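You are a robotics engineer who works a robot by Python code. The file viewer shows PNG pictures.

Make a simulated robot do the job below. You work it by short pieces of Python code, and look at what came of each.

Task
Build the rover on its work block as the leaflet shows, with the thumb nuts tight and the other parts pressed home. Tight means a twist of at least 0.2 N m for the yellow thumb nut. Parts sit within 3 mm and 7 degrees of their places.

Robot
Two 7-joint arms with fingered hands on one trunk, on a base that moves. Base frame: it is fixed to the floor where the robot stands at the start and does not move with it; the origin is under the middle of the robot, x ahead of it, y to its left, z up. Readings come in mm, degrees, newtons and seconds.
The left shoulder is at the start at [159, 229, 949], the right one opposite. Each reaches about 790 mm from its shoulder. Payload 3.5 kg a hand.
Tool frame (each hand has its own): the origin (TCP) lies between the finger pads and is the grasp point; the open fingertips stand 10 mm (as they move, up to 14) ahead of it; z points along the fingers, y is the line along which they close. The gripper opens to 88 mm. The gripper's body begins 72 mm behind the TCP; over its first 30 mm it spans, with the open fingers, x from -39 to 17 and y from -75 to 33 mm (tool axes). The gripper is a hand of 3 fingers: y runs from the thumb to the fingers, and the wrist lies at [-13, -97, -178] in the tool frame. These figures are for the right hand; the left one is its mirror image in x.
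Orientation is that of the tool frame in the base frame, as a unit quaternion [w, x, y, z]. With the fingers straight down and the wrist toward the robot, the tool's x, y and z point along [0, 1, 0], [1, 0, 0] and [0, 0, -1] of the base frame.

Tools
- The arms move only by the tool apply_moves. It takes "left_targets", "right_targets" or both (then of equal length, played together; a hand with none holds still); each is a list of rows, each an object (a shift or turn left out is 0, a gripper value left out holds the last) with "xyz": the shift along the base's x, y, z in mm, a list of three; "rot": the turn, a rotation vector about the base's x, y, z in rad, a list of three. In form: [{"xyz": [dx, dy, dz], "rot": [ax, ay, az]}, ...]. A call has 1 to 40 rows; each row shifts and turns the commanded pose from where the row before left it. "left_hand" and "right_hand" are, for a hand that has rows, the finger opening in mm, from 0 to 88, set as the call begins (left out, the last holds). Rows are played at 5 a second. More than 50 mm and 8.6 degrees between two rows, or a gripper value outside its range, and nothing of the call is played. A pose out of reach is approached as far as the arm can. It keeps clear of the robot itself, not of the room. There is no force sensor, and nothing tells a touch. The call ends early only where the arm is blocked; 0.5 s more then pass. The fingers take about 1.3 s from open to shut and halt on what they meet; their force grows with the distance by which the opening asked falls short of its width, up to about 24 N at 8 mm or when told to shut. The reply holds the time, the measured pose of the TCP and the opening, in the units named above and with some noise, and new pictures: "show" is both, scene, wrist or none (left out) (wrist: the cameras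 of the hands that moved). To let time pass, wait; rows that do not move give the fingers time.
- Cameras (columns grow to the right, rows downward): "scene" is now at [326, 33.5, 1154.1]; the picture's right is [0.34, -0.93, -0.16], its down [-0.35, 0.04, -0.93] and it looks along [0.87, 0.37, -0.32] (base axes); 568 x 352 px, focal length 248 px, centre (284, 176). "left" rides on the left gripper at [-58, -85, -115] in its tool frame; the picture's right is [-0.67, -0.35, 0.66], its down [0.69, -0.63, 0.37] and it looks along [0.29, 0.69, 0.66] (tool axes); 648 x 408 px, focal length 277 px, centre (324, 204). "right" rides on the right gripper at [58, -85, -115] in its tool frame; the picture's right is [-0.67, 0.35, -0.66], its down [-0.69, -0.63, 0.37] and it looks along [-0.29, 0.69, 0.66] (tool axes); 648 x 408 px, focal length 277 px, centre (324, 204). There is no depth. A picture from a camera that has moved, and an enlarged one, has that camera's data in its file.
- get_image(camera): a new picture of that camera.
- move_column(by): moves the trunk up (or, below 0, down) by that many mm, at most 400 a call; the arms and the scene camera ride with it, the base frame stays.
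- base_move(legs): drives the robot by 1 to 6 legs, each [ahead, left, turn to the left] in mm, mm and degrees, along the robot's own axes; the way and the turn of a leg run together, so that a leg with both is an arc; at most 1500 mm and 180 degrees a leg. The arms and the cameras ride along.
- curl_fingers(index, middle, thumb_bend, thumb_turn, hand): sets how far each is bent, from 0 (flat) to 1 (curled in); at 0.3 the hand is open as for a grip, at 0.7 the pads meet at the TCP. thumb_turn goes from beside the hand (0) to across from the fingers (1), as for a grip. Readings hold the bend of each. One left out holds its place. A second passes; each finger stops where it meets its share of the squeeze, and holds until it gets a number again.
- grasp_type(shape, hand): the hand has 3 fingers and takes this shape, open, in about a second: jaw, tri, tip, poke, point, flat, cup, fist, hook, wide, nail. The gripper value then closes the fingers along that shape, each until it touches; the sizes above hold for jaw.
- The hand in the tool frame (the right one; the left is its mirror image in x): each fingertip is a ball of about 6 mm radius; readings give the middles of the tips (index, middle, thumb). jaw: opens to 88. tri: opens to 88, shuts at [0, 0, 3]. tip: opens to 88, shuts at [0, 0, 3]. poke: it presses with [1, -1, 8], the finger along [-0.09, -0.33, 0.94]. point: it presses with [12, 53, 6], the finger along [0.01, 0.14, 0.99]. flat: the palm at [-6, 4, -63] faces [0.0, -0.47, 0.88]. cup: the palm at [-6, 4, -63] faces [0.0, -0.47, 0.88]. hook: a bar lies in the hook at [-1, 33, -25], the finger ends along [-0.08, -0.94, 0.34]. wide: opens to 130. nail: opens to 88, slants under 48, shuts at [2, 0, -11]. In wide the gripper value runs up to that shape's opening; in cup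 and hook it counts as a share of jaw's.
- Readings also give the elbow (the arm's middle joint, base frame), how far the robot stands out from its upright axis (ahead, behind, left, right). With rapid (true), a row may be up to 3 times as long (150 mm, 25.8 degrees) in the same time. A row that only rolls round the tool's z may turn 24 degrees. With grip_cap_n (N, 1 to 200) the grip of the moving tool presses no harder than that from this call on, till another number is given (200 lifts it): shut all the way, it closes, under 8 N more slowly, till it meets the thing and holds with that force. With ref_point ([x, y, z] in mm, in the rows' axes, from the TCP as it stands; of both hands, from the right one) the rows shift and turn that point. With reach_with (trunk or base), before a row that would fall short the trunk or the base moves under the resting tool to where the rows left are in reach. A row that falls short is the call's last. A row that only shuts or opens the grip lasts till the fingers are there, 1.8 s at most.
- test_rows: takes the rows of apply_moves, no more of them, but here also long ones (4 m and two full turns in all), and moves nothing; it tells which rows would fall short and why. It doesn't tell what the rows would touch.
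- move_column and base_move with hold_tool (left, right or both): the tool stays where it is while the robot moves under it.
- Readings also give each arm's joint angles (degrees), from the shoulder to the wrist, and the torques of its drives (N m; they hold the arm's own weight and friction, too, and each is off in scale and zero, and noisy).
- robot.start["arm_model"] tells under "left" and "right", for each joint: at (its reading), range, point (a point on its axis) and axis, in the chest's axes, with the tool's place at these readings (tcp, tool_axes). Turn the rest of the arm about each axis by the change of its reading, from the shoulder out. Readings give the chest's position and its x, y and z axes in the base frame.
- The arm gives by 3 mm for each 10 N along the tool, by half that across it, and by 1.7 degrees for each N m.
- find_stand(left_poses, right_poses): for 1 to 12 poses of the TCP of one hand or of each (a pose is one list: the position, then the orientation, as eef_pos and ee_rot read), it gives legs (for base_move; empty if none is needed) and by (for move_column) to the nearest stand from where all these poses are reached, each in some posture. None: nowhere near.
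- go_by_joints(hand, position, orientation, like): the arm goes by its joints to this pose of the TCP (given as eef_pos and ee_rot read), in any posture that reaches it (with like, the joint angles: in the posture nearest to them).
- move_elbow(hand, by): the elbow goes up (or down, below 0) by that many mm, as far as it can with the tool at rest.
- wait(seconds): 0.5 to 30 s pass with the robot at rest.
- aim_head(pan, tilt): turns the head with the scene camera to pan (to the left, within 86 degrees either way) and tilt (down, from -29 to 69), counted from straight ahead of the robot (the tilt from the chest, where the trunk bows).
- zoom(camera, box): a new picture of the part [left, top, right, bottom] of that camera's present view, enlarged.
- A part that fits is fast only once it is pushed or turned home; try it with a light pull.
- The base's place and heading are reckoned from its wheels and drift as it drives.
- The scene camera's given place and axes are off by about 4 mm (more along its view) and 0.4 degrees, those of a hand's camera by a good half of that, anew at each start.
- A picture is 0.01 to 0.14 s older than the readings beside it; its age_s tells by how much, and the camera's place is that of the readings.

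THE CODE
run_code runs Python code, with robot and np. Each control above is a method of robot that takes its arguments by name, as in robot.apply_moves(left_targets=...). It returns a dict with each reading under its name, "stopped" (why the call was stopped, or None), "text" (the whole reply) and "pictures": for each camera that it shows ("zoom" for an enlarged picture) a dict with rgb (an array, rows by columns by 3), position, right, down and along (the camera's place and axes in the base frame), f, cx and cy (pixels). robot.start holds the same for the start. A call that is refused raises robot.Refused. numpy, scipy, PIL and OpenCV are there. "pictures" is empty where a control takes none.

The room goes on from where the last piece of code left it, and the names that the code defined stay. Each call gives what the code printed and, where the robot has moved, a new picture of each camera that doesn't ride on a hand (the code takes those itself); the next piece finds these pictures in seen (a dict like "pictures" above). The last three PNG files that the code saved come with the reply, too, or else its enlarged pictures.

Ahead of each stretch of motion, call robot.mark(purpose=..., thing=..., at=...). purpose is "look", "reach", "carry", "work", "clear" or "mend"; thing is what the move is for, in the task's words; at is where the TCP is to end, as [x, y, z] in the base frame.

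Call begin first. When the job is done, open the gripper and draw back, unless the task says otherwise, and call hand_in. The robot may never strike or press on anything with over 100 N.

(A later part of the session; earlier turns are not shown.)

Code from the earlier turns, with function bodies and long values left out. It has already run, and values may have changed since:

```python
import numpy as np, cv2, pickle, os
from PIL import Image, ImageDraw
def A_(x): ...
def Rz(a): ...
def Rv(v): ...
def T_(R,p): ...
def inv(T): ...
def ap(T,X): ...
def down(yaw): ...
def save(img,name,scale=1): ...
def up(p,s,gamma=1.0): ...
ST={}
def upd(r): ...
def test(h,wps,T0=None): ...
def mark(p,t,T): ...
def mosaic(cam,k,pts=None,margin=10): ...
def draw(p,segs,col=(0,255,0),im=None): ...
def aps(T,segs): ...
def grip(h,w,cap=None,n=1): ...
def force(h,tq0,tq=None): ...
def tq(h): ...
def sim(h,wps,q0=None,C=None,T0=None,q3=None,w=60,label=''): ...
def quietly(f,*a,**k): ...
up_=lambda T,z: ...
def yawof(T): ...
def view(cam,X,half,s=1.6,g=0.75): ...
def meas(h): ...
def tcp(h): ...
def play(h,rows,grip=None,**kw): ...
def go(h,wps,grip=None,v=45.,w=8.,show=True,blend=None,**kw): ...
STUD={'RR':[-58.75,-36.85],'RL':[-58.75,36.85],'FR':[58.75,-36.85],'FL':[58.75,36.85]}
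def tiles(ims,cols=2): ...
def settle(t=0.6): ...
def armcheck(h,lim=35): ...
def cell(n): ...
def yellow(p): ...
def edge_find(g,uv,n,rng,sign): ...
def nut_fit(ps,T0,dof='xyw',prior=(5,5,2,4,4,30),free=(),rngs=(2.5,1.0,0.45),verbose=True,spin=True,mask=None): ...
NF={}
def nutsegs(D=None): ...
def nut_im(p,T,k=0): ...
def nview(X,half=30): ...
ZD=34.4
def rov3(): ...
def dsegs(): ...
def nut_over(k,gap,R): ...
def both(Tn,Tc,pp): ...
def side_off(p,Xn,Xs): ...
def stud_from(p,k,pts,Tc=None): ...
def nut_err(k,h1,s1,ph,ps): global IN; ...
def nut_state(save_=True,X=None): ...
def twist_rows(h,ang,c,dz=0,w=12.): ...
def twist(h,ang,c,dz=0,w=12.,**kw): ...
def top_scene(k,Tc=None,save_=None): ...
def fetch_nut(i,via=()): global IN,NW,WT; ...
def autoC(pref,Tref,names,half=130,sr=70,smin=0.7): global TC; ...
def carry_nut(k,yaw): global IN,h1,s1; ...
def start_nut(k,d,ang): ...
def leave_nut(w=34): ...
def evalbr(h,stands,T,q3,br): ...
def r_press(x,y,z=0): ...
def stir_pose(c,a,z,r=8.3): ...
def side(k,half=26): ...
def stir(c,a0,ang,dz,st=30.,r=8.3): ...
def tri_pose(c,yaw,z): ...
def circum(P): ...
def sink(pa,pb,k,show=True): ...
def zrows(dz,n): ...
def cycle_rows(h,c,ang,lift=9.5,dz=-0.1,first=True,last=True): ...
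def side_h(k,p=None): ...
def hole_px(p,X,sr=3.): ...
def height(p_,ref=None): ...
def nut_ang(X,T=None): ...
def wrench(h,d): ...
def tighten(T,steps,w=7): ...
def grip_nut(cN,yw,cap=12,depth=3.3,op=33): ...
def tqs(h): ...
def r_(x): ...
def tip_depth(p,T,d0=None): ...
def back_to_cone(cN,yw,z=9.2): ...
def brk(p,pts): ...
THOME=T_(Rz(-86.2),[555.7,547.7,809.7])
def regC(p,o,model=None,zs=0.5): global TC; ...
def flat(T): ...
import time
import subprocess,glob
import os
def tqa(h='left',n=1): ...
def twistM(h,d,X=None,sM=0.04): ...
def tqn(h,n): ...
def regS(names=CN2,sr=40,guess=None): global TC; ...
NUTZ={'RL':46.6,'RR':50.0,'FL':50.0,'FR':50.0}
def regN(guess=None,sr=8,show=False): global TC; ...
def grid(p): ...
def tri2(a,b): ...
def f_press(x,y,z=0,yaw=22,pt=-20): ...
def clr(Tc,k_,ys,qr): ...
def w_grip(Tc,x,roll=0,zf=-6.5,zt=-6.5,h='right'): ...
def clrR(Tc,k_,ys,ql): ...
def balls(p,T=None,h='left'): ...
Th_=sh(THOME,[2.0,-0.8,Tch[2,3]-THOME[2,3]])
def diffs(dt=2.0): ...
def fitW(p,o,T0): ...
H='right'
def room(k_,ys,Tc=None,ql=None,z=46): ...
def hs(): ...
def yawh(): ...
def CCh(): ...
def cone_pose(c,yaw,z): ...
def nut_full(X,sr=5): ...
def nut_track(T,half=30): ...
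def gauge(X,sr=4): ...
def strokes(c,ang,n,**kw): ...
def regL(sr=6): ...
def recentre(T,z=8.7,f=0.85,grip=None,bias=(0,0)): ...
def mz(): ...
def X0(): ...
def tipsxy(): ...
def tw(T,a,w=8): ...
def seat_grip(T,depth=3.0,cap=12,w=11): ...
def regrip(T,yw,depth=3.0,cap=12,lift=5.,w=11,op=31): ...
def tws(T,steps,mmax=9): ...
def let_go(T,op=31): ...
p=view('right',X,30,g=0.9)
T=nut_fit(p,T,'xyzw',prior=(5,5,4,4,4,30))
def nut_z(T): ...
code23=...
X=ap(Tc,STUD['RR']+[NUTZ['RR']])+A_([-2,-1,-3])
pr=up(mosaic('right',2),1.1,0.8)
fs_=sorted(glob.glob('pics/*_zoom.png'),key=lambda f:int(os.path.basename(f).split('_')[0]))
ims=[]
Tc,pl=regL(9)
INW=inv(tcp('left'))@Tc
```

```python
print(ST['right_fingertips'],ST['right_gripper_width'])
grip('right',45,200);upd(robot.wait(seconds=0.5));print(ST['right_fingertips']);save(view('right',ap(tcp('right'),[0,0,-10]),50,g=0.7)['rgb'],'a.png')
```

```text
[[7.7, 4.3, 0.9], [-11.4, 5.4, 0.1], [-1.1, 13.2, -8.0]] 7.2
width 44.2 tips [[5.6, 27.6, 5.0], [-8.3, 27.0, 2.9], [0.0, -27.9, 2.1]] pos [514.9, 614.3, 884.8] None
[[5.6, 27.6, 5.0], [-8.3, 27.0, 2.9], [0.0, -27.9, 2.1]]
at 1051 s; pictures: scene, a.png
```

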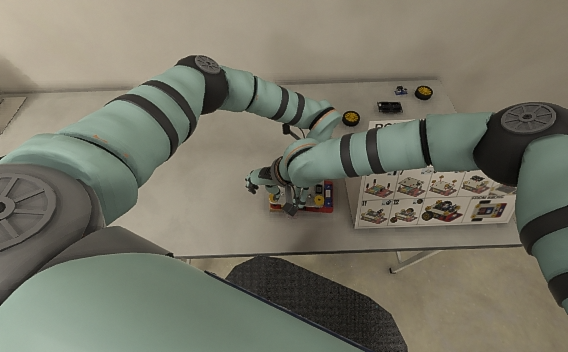

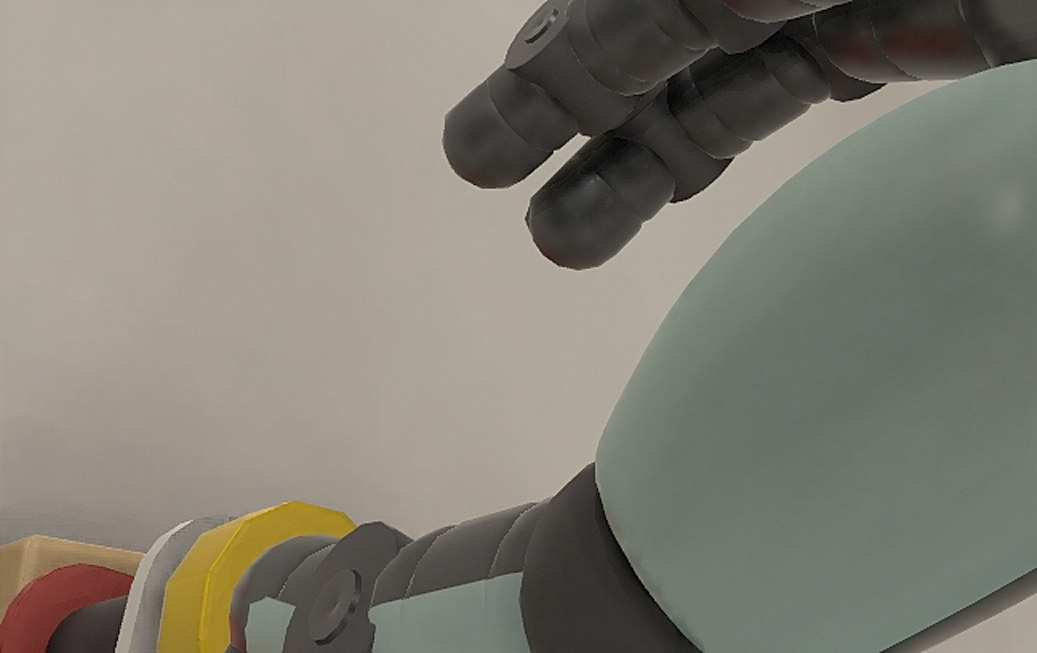

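```python
def bring(Tc,f=1.0,dx=0):
    h='left' if H=='right' else 'right';Th2=Th_@T_(np.eye(3),[dx,0,0]);Te=T_(Rz(yawof(Th2)),[Th2[0,3],Th2[1,3],0])@inv(T_(Rz(yawof(Tc)),[Tc[0,3],Tc[1,3],0]))@tcp(h);mark('mend','chassis',Te)
    go(h,[Te],v=4,w=2,blend=0);settle(0.4)
bring(Tc);INW=inv(tcp('left'))@Th_@T_(np.eye(3),[3,0,1.5]);Tc,pl=regL(9);INW=inv(tcp('left'))@Tc;print(ap(inv(INW),A_(ST['left_fingertips'])).round(1),ST['left_fingertips'],tq('left'))
```

```text
left at [553.9 547.9 839.9] e [-1.6 -0.3 -0.4] [-0.1  0.3 -0.5] w 87.4 q [ 73.  34. -99.  72. -86.  93.  42.] elb [ 570.  732. 1170.] t 1052.8
C [557.64 537.55 810.15] [  0.27  -0.17 -89.26] sd [0.63 0.97 0.38 0.84 0.8  0.32] 
 rms 0.03 [('l0.nRR', 0.05), ('l0.nFL', 0.02), ('l0.nRL', 0.0)] cam dev [0.]
['nRR', 'nRL', 'nFL']
 offset [ 9.32 -0.67  0.89] rot [ 0.27 -0.18 -3.06]
[[-13.  -53.8  30.6]
 [  2.1 -50.1  26. ]
 [-14.3  51.4  29.2]] [[-6.1, 50.0, 1.3], [9.8, 47.3, 2.5], [-0.1, -55.0, -0.1]] [11.25  3.98  2.28 -0.15 -0.01 -0.24 -0.12]
at 1053 s; pictures: scene, 2828_zoom.png, 2829_zoom.png, 2830_zoom.png
```

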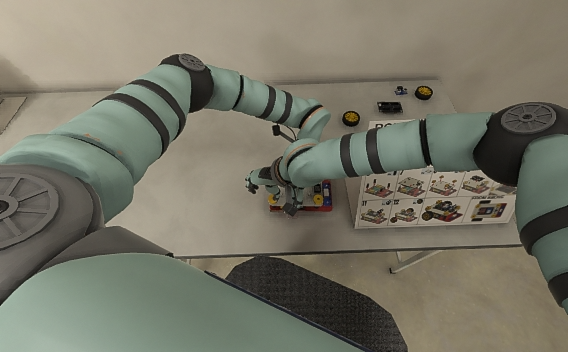

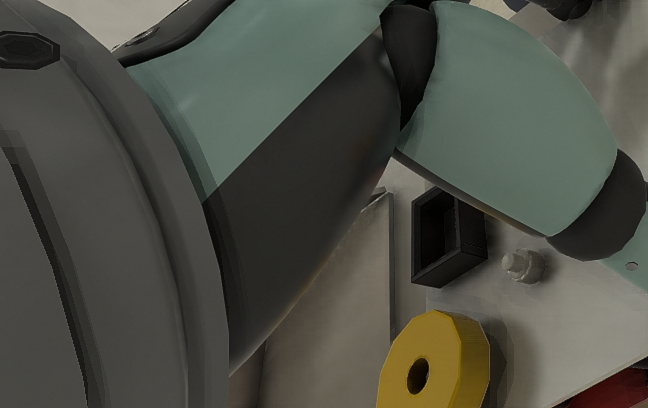

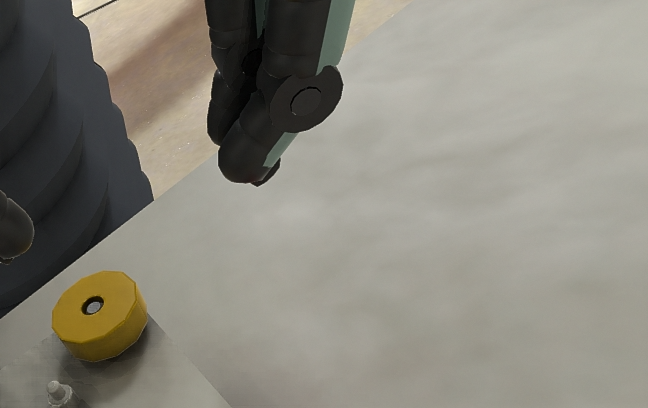

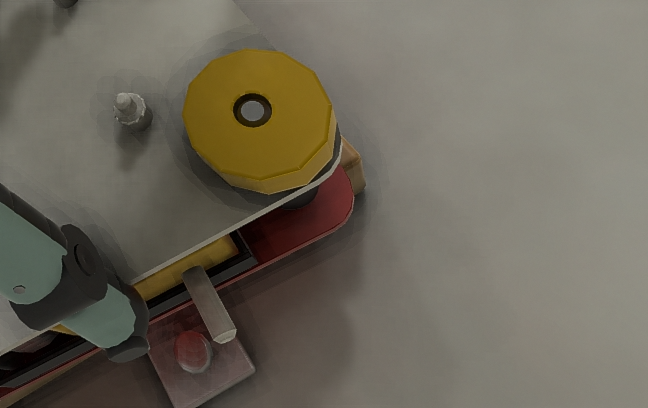

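```python
room('RR',(70,60,50,40,0,-10),Tc)
code23=code23.replace("quietly(grip,H,0,7);upd(robot.wait(seconds=0.5));print(' 7N',ST[H+'_gripper_width'],tipsxy());quietly(grip,H,0,cap);upd(robot.wait(seconds=0.5));T,p=nut_z(T)","quietly(grip,H,w,cap,n=3);settle(0.4);T,p=nut_z(T)").replace("cap=12,w=11)","cap=200,w=15)").replace("cap=12,lift=6.,w=11","cap=200,lift=6.,w=15").replace("quietly(grip,H,op,12)","quietly(grip,H,op,200)").replace("return -2.0 if H=='right' else 1.0","return -1.4 if H=='right' else 1.6").replace("abs(x[0]-x0)<1.15 and abs(x[1]+0.3)<1.7","abs(x[0]-x0)<0.9 and abs(x[1]+0.3)<1.2")
open('lib23.py','w').write(code23);exec(code23)
X=ap(Tc,STUD['RR']+[NUTZ['RR']])+A_([-2,-1,-3]);mark('work','yellow thumb nut',X)
R=down(55);Tg=T_(R,X-A_([0,0,4.2])-R@A_([-1.4,-0.3,2.7]));go('right',[up_(Tg,22),(up_(Tg,13),5)],grip=31,v=12,blend=0);settle(0.3)
T,p=seat_grip(T_(np.eye(3),X));save(nut_im(p,T),'a.png');print(ST['t'],ST['right_gripper_width'])
```

```text
RR ['70: m29(j2) r4(3,4) l98', '60: m29(j2) r8(3,2) l110', '50: m29(j2) r12(3,2) l123', '40: m27(j2) r17(3,2) l135', '0: m18(j2) r18(3,3) l170', '-10: m14(j2) r18(3,3) l176']
right at [516.8 596.  865.1] e [ 1.  -0.3  1.3] [-0.2  0.2 -0. ] w 30.6 q [  83.    8. -102.   88.   58.  -37.   56.] elb [ 404.  267. 1182.] t 1054.1
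 corr [ -2.7   2.3 -10.7] in tool [-0.5  0.6 -1.1] yaw 20.7 depth 0.84 m 0.174
 corr [-0.3  1.2 -0.4] in tool [-1.1 -0.8 -1.5] yaw 20.8 depth 0.84 m 0.274
camera off its commanded pose [0.5 0.4 6.9] [-0.2  0.2  0. ]
camera off its commanded pose [0.  0.7 7.9] [-0.2  0.1  0. ]
 tips [[4.9, 7.3], [-9.0, 12.9], [0.8, -10.4]] yaw 27.6 in tool [-2.4 -1.7 -2.6] m -0.024
1057.5 14.5
at 1058 s; pictures: scene, a.png
```

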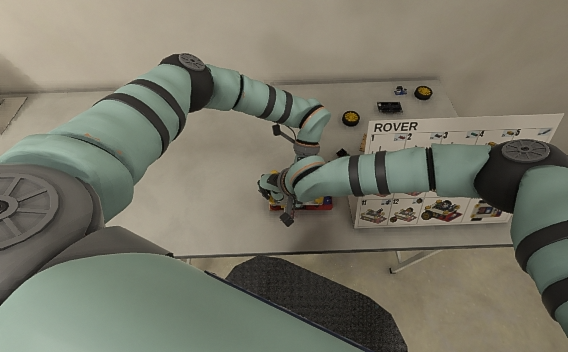

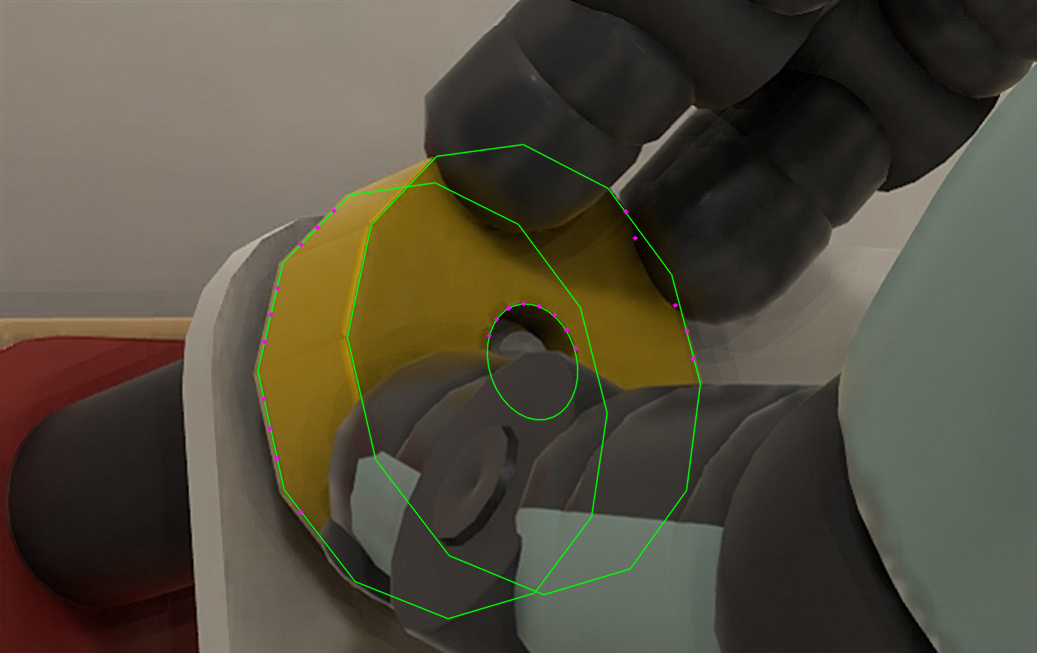

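```python
pl=view('left',ap(tcp('right'),[0,0,0]),36,g=0.75);save(pl['rgb'],'b.png');L1=tq('right');print(ST['right_fingertips'])
play('right',zrows(16,3),grip=31);upd(robot.wait(seconds=0.5));print('force before',force('right',tq('right'),L1).round(1),(meas('right')[:3,3]-tcp('right')[:3,3]).round(1))
import json
fs_=sorted(glob.glob('pics/*_zoom.png'),key=lambda f:int(os.path.basename(f).split('_')[0]));c_=[]
for f in fs_:
    n_=int(os.path.basename(f).split('_')[0])
    if 1600<n_<2000:
        im=np.array(Image.open(f).convert('RGB')).astype(int)
        if im.shape[1]==648 and ((im[...,0]-im[...,2])>50)[120:300,220:420].mean()>0.45: c_.append(f)
print(len(c_),[os.path.basename(f)[:4] for f in c_]);ims=[]
for f in c_[::max(1,len(c_)//12)][:12]:
    im=np.array(Image.open(f).convert('RGB').resize((486,306)));cv2.putText(im,os.path.basename(f),(5,20),0,0.6,(255,0,0),2);ims.append(im)
save(tiles(ims,3),'a.png')
```

```text
[[4.9, 7.3, 0.9], [-9.0, 12.9, 2.5], [0.8, -10.4, 0.7]]
force before [  1.3  -1.2 -15.3] [ 1.  -0.5  0.7]
40 ['1620', '1629', '1631', '1636', '1640', '1647', '1673', '1686', '1695', '1705', '1710', '1714', '1718', '1725', '1745', '1750', '1765', '1769', '1773', '1780', '1798', '1803', '1820', '1824', '1829', '1835', '1855', '1860', '1924', '1925', '1938', '1953', '1955', '1958', '1969', '1978', '1988', '1990', '1995', '1997']
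at 1061 s; pictures: scene, b.png, a.png
```

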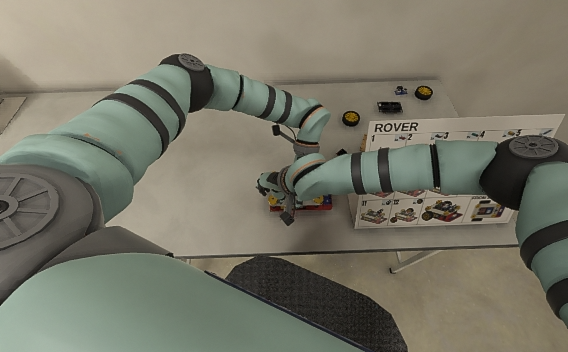

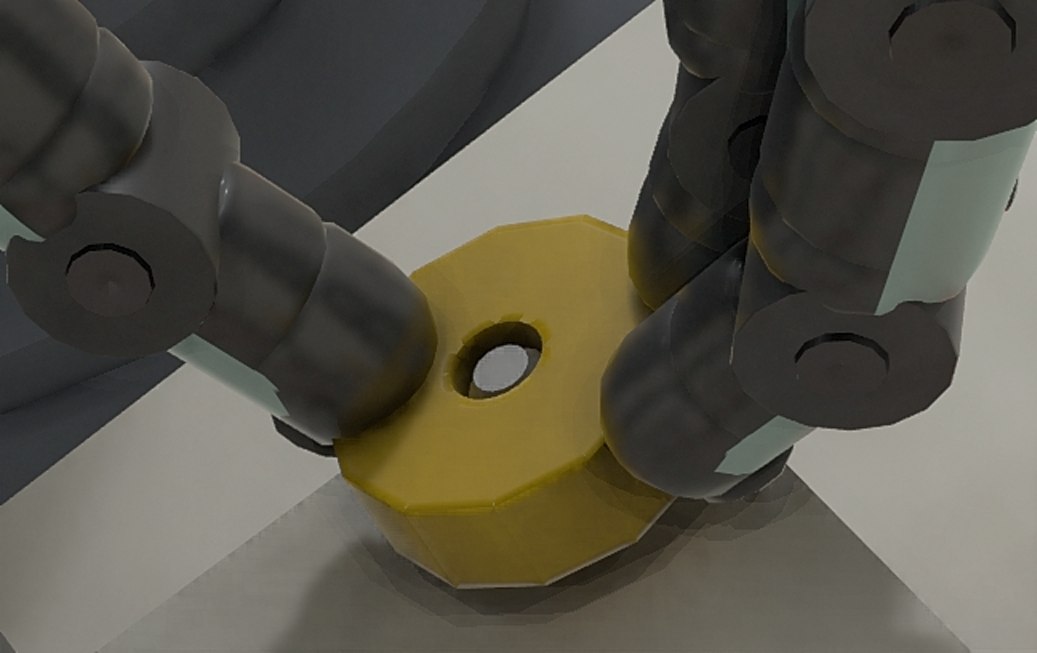

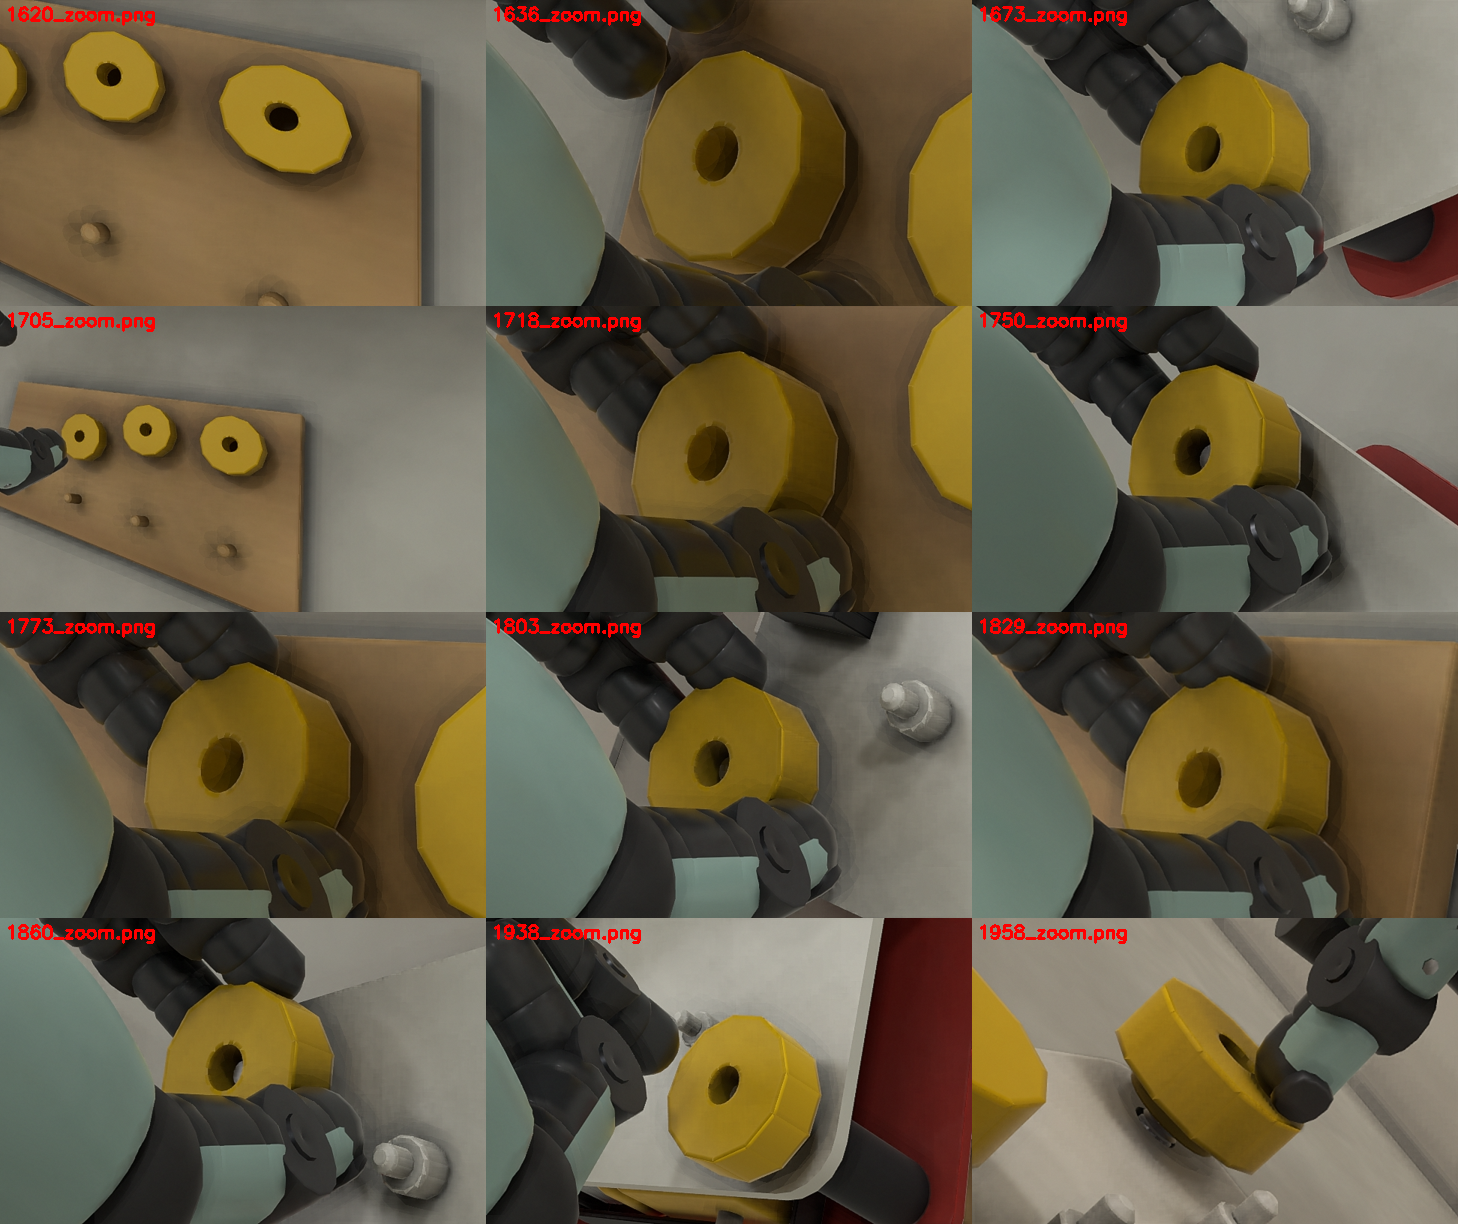

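```python
Tc,pl=regL(6);INW=inv(tcp('left'))@Tc
k='FR';cN=ap(Tc,STUD[k]+[NUTZ[k]])+A_([-2,-1,-2.5]);Th=cone_pose(cN,72,17);mark('reach','yellow thumb nut',cone_pose(cN,72,9))
T0_=tcp('right');W1=T_(down(62),[440,585,900]);W2=T_(down(70),[440,490,895])
Pv=ap(Tc,[-8,0,ZD-6.5]);ax=flat(Tc)[:3,1];Rr_=Rv(ax*np.radians(-27));TL=T_(Rr_@tcp('left')[:3,:3],Pv+Rr_@(tcp('left')[:3,3]-Pv))
print(ap(inv(Tc)@TL,A_(ST['left_fingertips'])).round(1));ql=quietly(sim,'left',[TL],w=100);room('FR',(85,75,60,30,0,-20,-35),Tc,ql)
test('left',[TL]);t=test('right',[W1,W2])
go('right',[(up_(T0_,10),8),W1,W2],grip=19,v=30,show=False)
go('left',[TL],v=3,w=5,blend=0);settle(0.3);INW=inv(tcp('left'))@Tc;Tc,pl=regL(6);INW=inv(tcp('left'))@Tc;print(ap(inv(INW),A_(ST['left_fingertips'])).round(1));save(draw(pl,aps(Tc,dsegs())+balls(pl)),'a.png')
```

```text
C [557.9  539.02 809.86] [  0.32  -0.18 -87.06] sd [0.69 0.91 0.37 0.8  0.86 0.34] 
 rms 0.01 [('l0.nRR', 0.02), ('l0.nFL', 0.01), ('l0.nRL', 0.0)] cam dev [0.]
['nRR', 'nRL', 'nFL']
 offset [ 7.88 -0.32  0.59] rot [ 0.32 -0.18 -0.86]
[[-13.8 -53.8  27.6]
 [  0.3 -48.5  30. ]
 [-12.5  51.6  27.5]]
FR ['85: m41(j5) r22(3,10) l8', '75: m46(j3) r25(3,10) l18', '60: m46(j3) r23(3,9) l34', '30: m42(j4) r29(3,9) l55', '0: m41(j2) r42(10,7) l60', '-20: m25(j7) r32(10,7) l60', '-35: m9(j7) r26(10,7) l59']
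every row is in reach
left fingertips at the last pose, as now bent (base frame): [[501.0, 551.0, 836.0], [506.0, 537.0, 838.0], [606.0, 554.0, 835.0]]
every row is in reach
right fingertips at the last pose, as now bent (base frame): [[444.0, 511.0, 893.0], [457.0, 506.0, 892.0], [434.0, 469.0, 894.0]]
left at [553.8 548.8 839.3] e [-0.7 -0.2 -0.2] [-0.1  0.1 -0.4] w 88.4 q [ 62.  48. -87.  85. -80.  76.  30.] elb [ 557.  823. 1155.] t 1065.6
C [558.05 539.97 810.03] [  0.02  -0.03 -86.85] sd [1.6  2.62 1.3  1.03 1.26 0.61] 
 rms 0.01 [('l0.nRR', 0.02), ('l0.nRL', 0.0)] cam dev [0.]
['nRR', 'nRL']
 offset [ 6.94 -0.11  0.76] rot [ 0.02 -0.03 -0.65]
[[-10.8 -53.7  27.7]
 [  2.9 -51.8  30.2]
 [ -9.1  51.1  29. ]]
at 1066 s; pictures: scene, a.png
```

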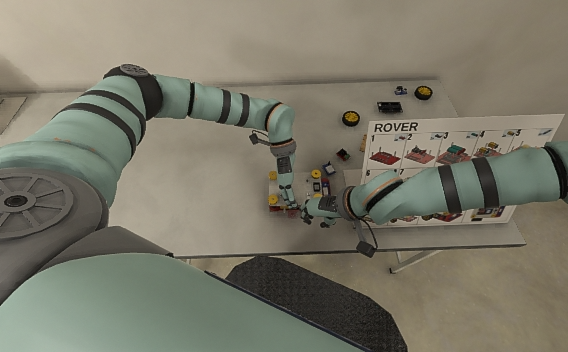

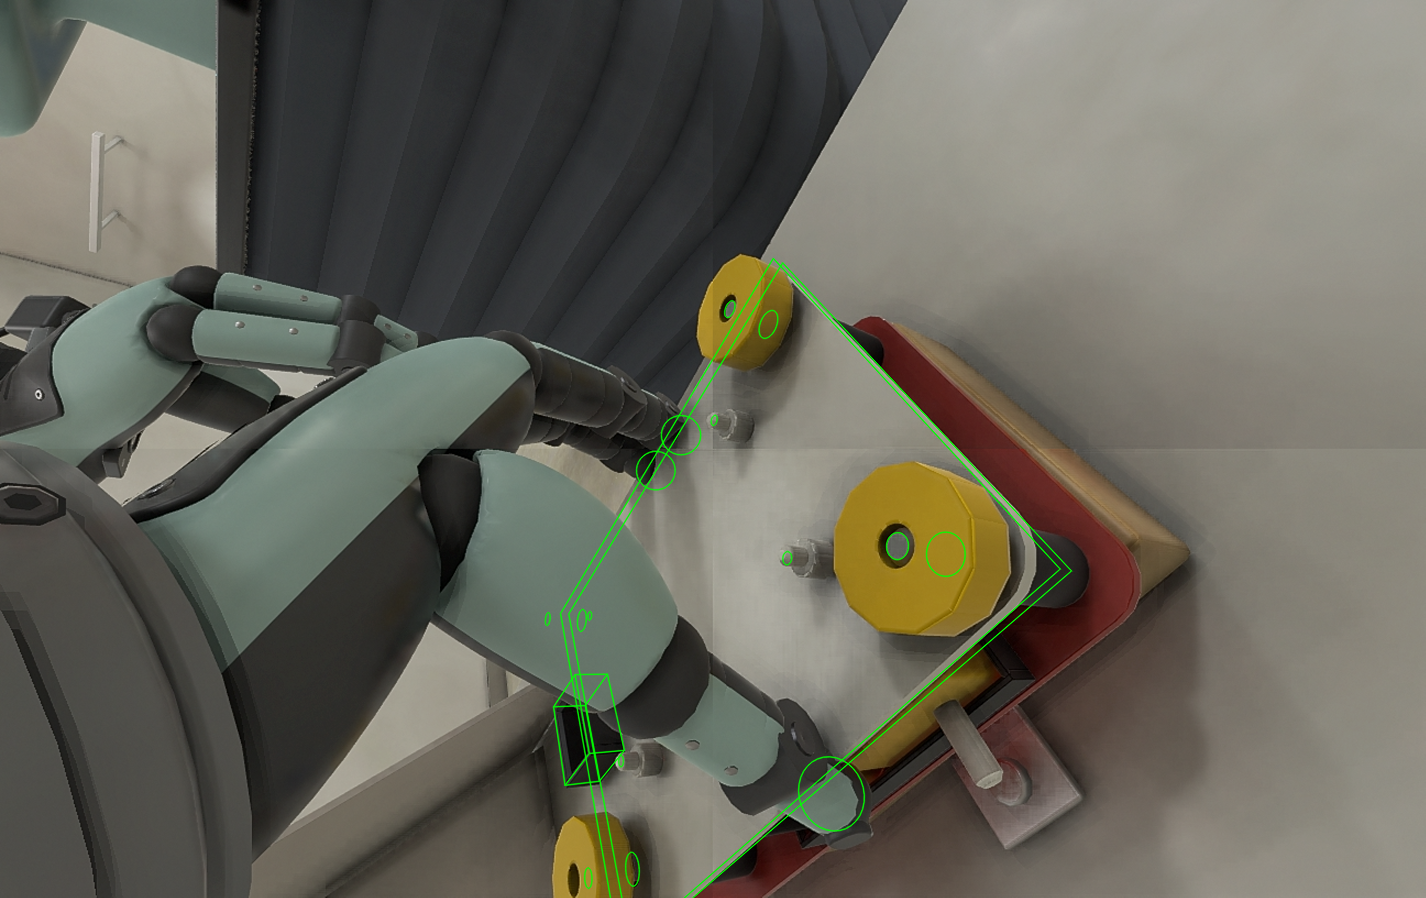

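```python
cN=ap(Tc,STUD[k]+[NUTZ[k]])+A_([-2,-1,-2.5]);Th=cone_pose(cN,66,17)
t=test('right',[up_(Th,10),Th,cone_pose(cN,20,0),cone_pose(cN,-32,0)])
go('right',[up_(Th,10),(Th,6)],v=20,blend=0);settle(0.4);armcheck('right')
T,p,d1=gauge(cN,8);cT=recentre(T,z=8.9,f=0.8);settle(0.3);T,p,d1=gauge(T[:3,3]);mark('work','yellow thumb nut',cT)
cT=recentre(T,z=8.9,f=0.6)
play('right',cycle_rows('right',cT,96,dz=-0.17,lift=10.4,last=False));settle(0.3);T2,p2=nut_z(T);print(ap(inv(tcp('right')),T2[:3,3]).round(1),NF['score'],ST['right_fingertips']);save(nut_im(p2,T2),'a.png')
play('right',cycle_rows('right',cT,96,lift=10.4,first=False));settle(0.3);T,p,d1=gauge(T[:3,3])
```

```text
every row is in reach
right fingertips at the last pose, as now bent (base frame): [[539.0, 476.0, 857.0], [532.0, 464.0, 858.0], [510.0, 488.0, 859.0]]
right at [521.2 478.7 877.6] e [ 0.3 -0.6  0.9] [-0.1 -0.  -0.1] w 18.6 q [  98.   21. -121.   96.   65.   -6.   33.] elb [ 398.  216. 1270.] t 1067.5
 sw 41 clear [ 43. 487. 130.]
tip depth 4.04 (30) yaw 3.8 fit 36 off [ -2.1   1.2 -16.6] t 1067.5
tip depth 4.00 (36) yaw 3.8 fit 35 off [-0.7 -0.2 -8.2] t 1068.0
[-0.8  0.7  0.8] 32.46367670701674 [[5.0, 15.6, 3.0], [-9.5, 15.3, 2.7], [-1.9, -17.7, 2.7]]
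tip depth 3.84 (36) yaw 9.5 fit 33 off [ 0.7 -1.1 -7. ] t 1072.9
at 1073 s; pictures: scene, a.png
```

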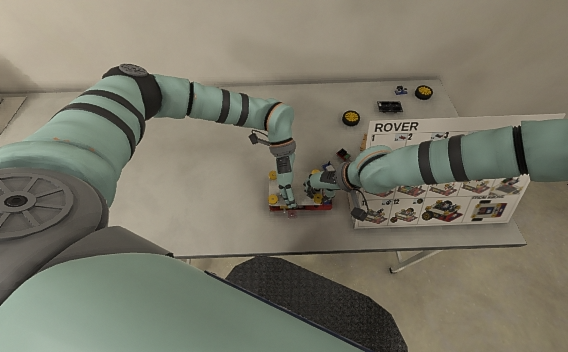

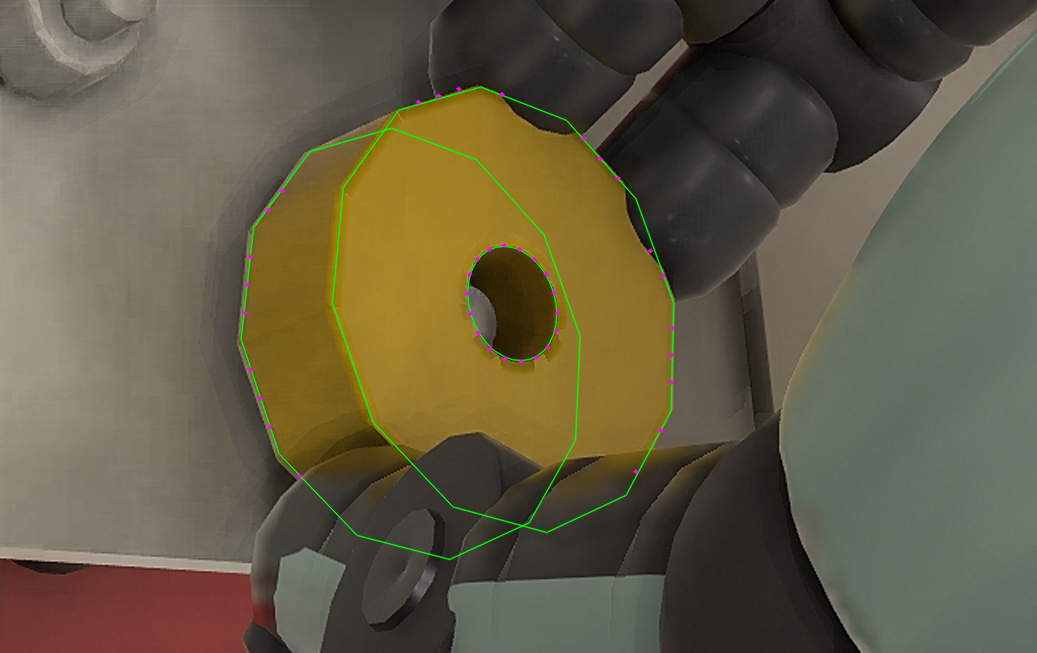

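```python
def rundown(T,d1,ang,target,per=0.16,z=8.6,lift=10.2,maxsets=6,f=0.4):
    for s_ in range(maxsets):
        n_=int(min(4,np.floor((d1-target)/per+0.3)))
        if n_<1: break
        cT=recentre(T,z=z,f=f);d0=d1;strokes(cT,ang,n_,dz=-per,lift=lift);settle(0.4);T,p,d1=gauge(T[:3,3]-A_([0,0,per*n_]));NF['p']=p
        off=T[:3,3]-ap(tcp(H),CCh())
        if np.hypot(off[0],off[1])>3.5 or d0-d1<0.35*per*n_: print('stop');break
    return T,d1
T,d1=rundown(T,d1,96,0.85);save(nut_im(NF['p'],T),'a.png');NUTZ['FR']=46.2+d1;Tc,pl=regL(8);INW=inv(tcp('left'))@Tc;print(ap(inv(INW),A_(ST['left_fingertips'])).round(1))
```

```text
tip depth 3.36 (43) yaw 28.2 fit 35 off [-3.4 -1.  -8.5] t 1088.0
stop
C [557.91 538.82 809.86] [  0.32  -0.17 -86.96] sd [1.61 2.63 1.3  1.02 1.27 0.63] 
 rms 0.02 [('l0.nRR', 0.02), ('l0.nRL', 0.01)] cam dev [0.]
['nRR', 'nRL']
 offset [ 8.08 -0.32  0.59] rot [ 0.32 -0.17 -0.76]
[[-12.9 -53.3  28.1]
 [  1.7 -50.9  30.6]
 [ -9.8  50.9  29.1]]
at 1088 s; pictures: scene, a.png
```

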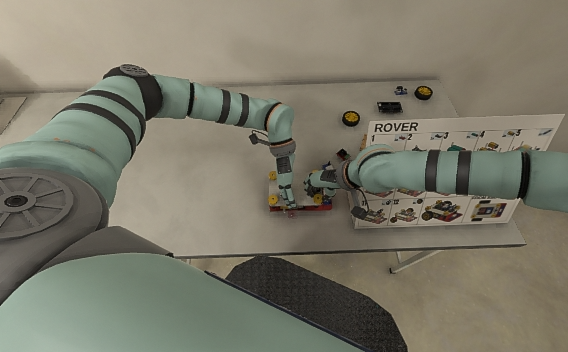

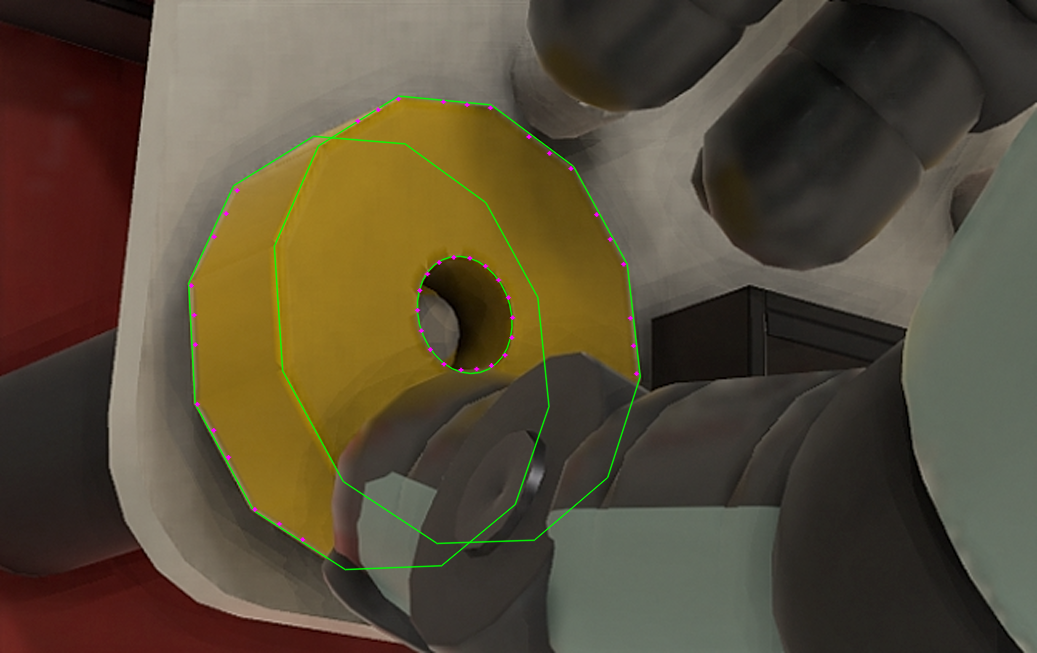

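```python
twist('right',-8,ap(tcp('right'),CCh()));settle(0.3);T,p,d1=gauge(T[:3,3]);print(A_(ST['right_joint angles']).round(0))
T,d1=rundown(T,d1,90,0.85,per=0.15,f=0.5,maxsets=2);save(nut_im(NF['p'],T),'a.png');print(A_(ST['right_joint angles']).round(0))
```

```text
tip depth 3.36 (39) yaw 27.3 fit 33 off [-2.1 -0.4 -9.9] t 1088.6
[ 76.  28. -97.  98.  68. -34.  29.]
tip depth 2.84 (47) yaw 17.6 fit 34 off [-0.5 -0.1 -9.5] t 1101.8
tip depth 2.28 (55) yaw 13.6 fit 37 off [-0.7  0.4 -8.6] t 1115.4
[ 65.  29. -85.  98.  70. -46.  22.]
at 1115 s; pictures: scene, a.png
```

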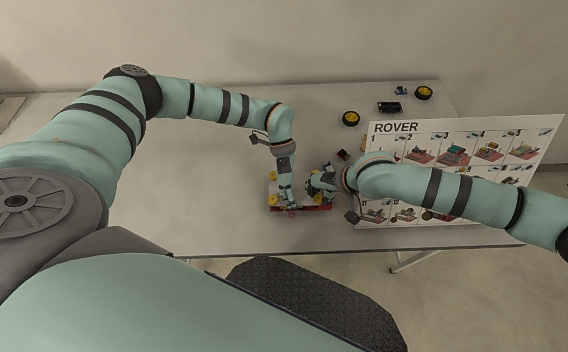

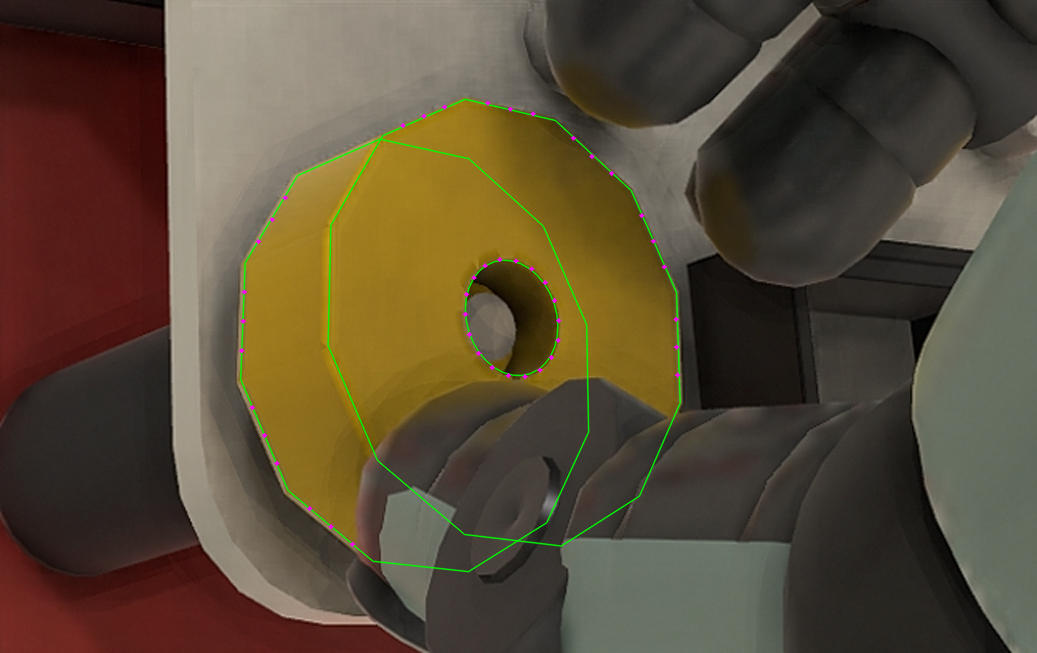

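```python
T,d1=rundown(T,d1,90,0.7,per=0.14,f=0.5,maxsets=4);save(nut_im(NF['p'],T),'a.png');print(A_(ST['right_joint angles']).round(0));NUTZ['FR']=46.2+d1;Tc,pl=regL(8);INW=inv(tcp('left'))@Tc
```

```text
tip depth 1.80 (60) yaw 15.0 fit 34 off [-1.4  0.2 -9.1] t 1128.2
tip depth 1.16 (73) yaw 23.0 fit 32 off [-1.   0.2 -9.2] t 1141.0
tip depth 0.88 (76) yaw 7.0 fit 37 off [-0.7  0.2 -9.8] t 1150.8
camera off its commanded pose [2.  2.3 3.6] [-0.3 -0.2 -0.1]
camera off its commanded pose [1.9 2.4 3.6] [-0.3 -0.2 -0.1]
Traceback (most recent call last):
  File "code400", line 1, in <module>
    T,d1=rundown(T,d1,90,0.7,per=0.14,f=0.5,maxsets=4);save(nut_im(NF['p'],T),'a.png');print(A_(ST['right_joint angles']).round(0));NUTZ['FR']=46.2+d1;Tc,pl=regL(8);INW=inv(tcp('left'))@Tc
         ~~~~~~~^^^^^^^^^^^^^^^^^^^^^^^^^^^^^^^^^^^^^^
  File "code398", line 5, in rundown
    cT=recentre(T,z=z,f=f);d0=d1;strokes(cT,ang,n_,dz=-per,lift=lift);settle(0.4);T,p,d1=gauge(T[:3,3]-A_([0,0,per*n_]));NF['p']=p
                                                                                         ~~~~~^^^^^^^^^^^^^^^^^^^^^^^^^^
RuntimeError: nut not seen 18
at 1155 s; pictures: scene, a.png
```

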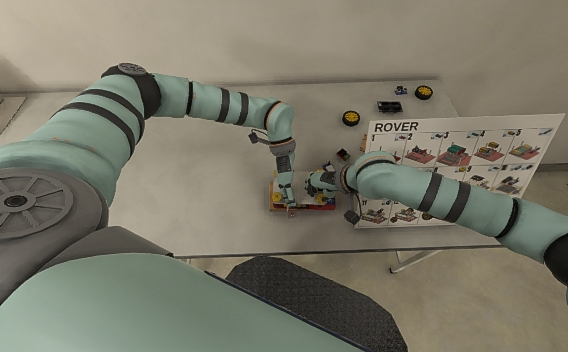

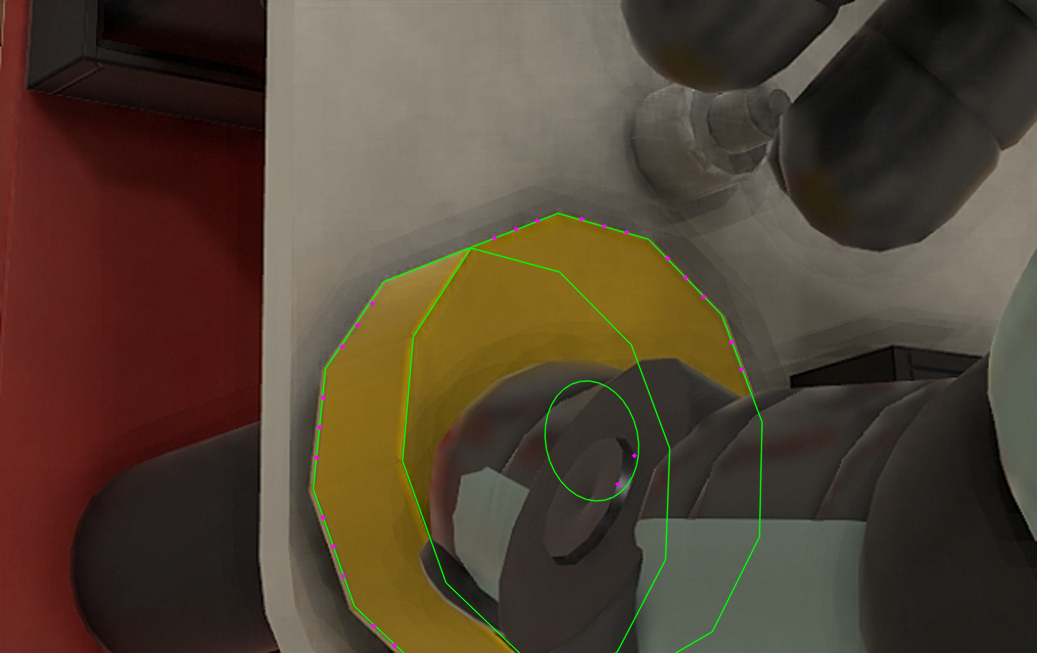

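```python
play('right',zrows(10,2));settle(0.3)
NUTZ['FR']=47.0;Tc,pl=regL(12);INW=inv(tcp('left'))@Tc;save(draw(pl,aps(Tc,dsegs())+balls(pl)),'a.png');print(ap(inv(INW),A_(ST['left_fingertips'])).round(1))
X=ap(Tc,STUD['FR']+[47])+A_([-2,-1,-2.5]);p=view('right',X,30,g=0.9);save(p['rgb'],'b.png')
try: T,p,d1=gauge(X,7)
except Exception as e: print(e)
```

```text
Traceback (most recent call last):
  File "code401", line 2, in <module>
    NUTZ['FR']=47.0;Tc,pl=regL(12);INW=inv(tcp('left'))@Tc;save(draw(pl,aps(Tc,dsegs())+balls(pl)),'a.png');print(ap(inv(INW),A_(ST['left_fingertips'])).round(1))
                          ~~~~^^^^
  File "code375", line 12, in regL
    U=joint({'C':dict(m=M,T=T0,prior=[8,8,1.5,1.5,1.5,6])},[(p,{'C':o})],cs=(.01,.01));Tc=U['C'][0];print(list(o));rel(Th_,Tc);return Tc,p
ValueError: need at least one array to concatenate
at 1160 s; pictures: scene, 2930_zoom.png, 2931_zoom.png, 2932_zoom.png
```

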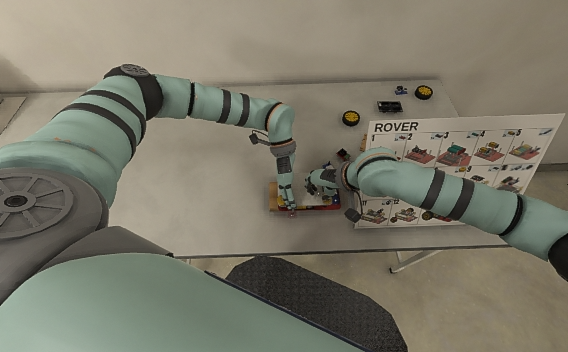

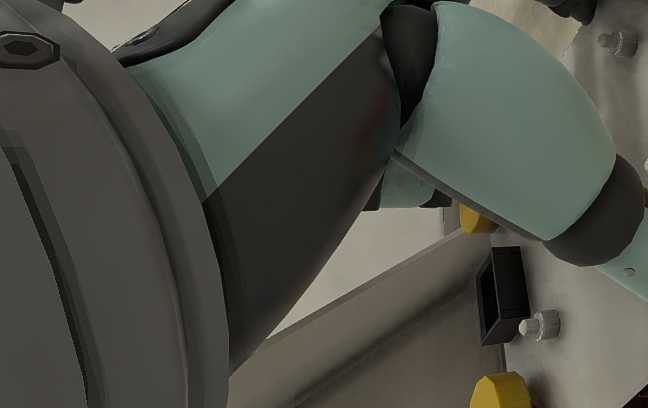

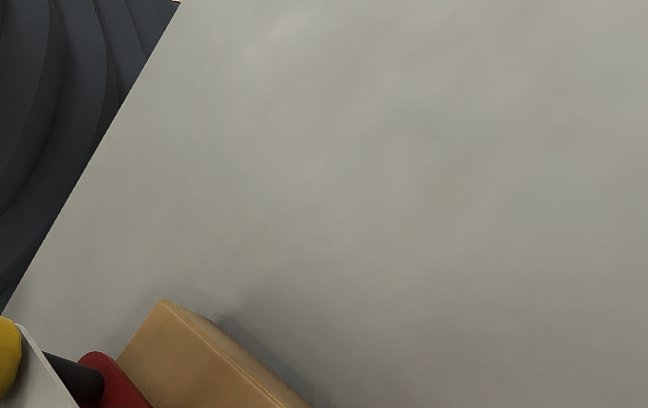

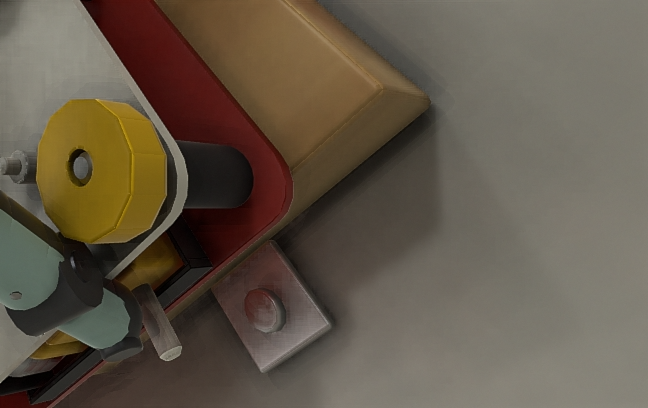

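```python
a=view('left',ap(Th_,[-25,30,35]),75,g=0.8);time.sleep(0.6);b=view('left',ap(Th_,[-25,30,35]),75,g=0.8)
d=np.clip(128+4*(a['rgb'].astype(float)-b['rgb']).mean(2),0,255).astype('uint8')[...,None].repeat(3,2)
save(tiles([b['rgb'],d],1),'a.png');save(view('scene',ap(THOME,[25,0,25]),135),'b.png')
```

```text
at 1160 s; pictures: a.png, b.png
```

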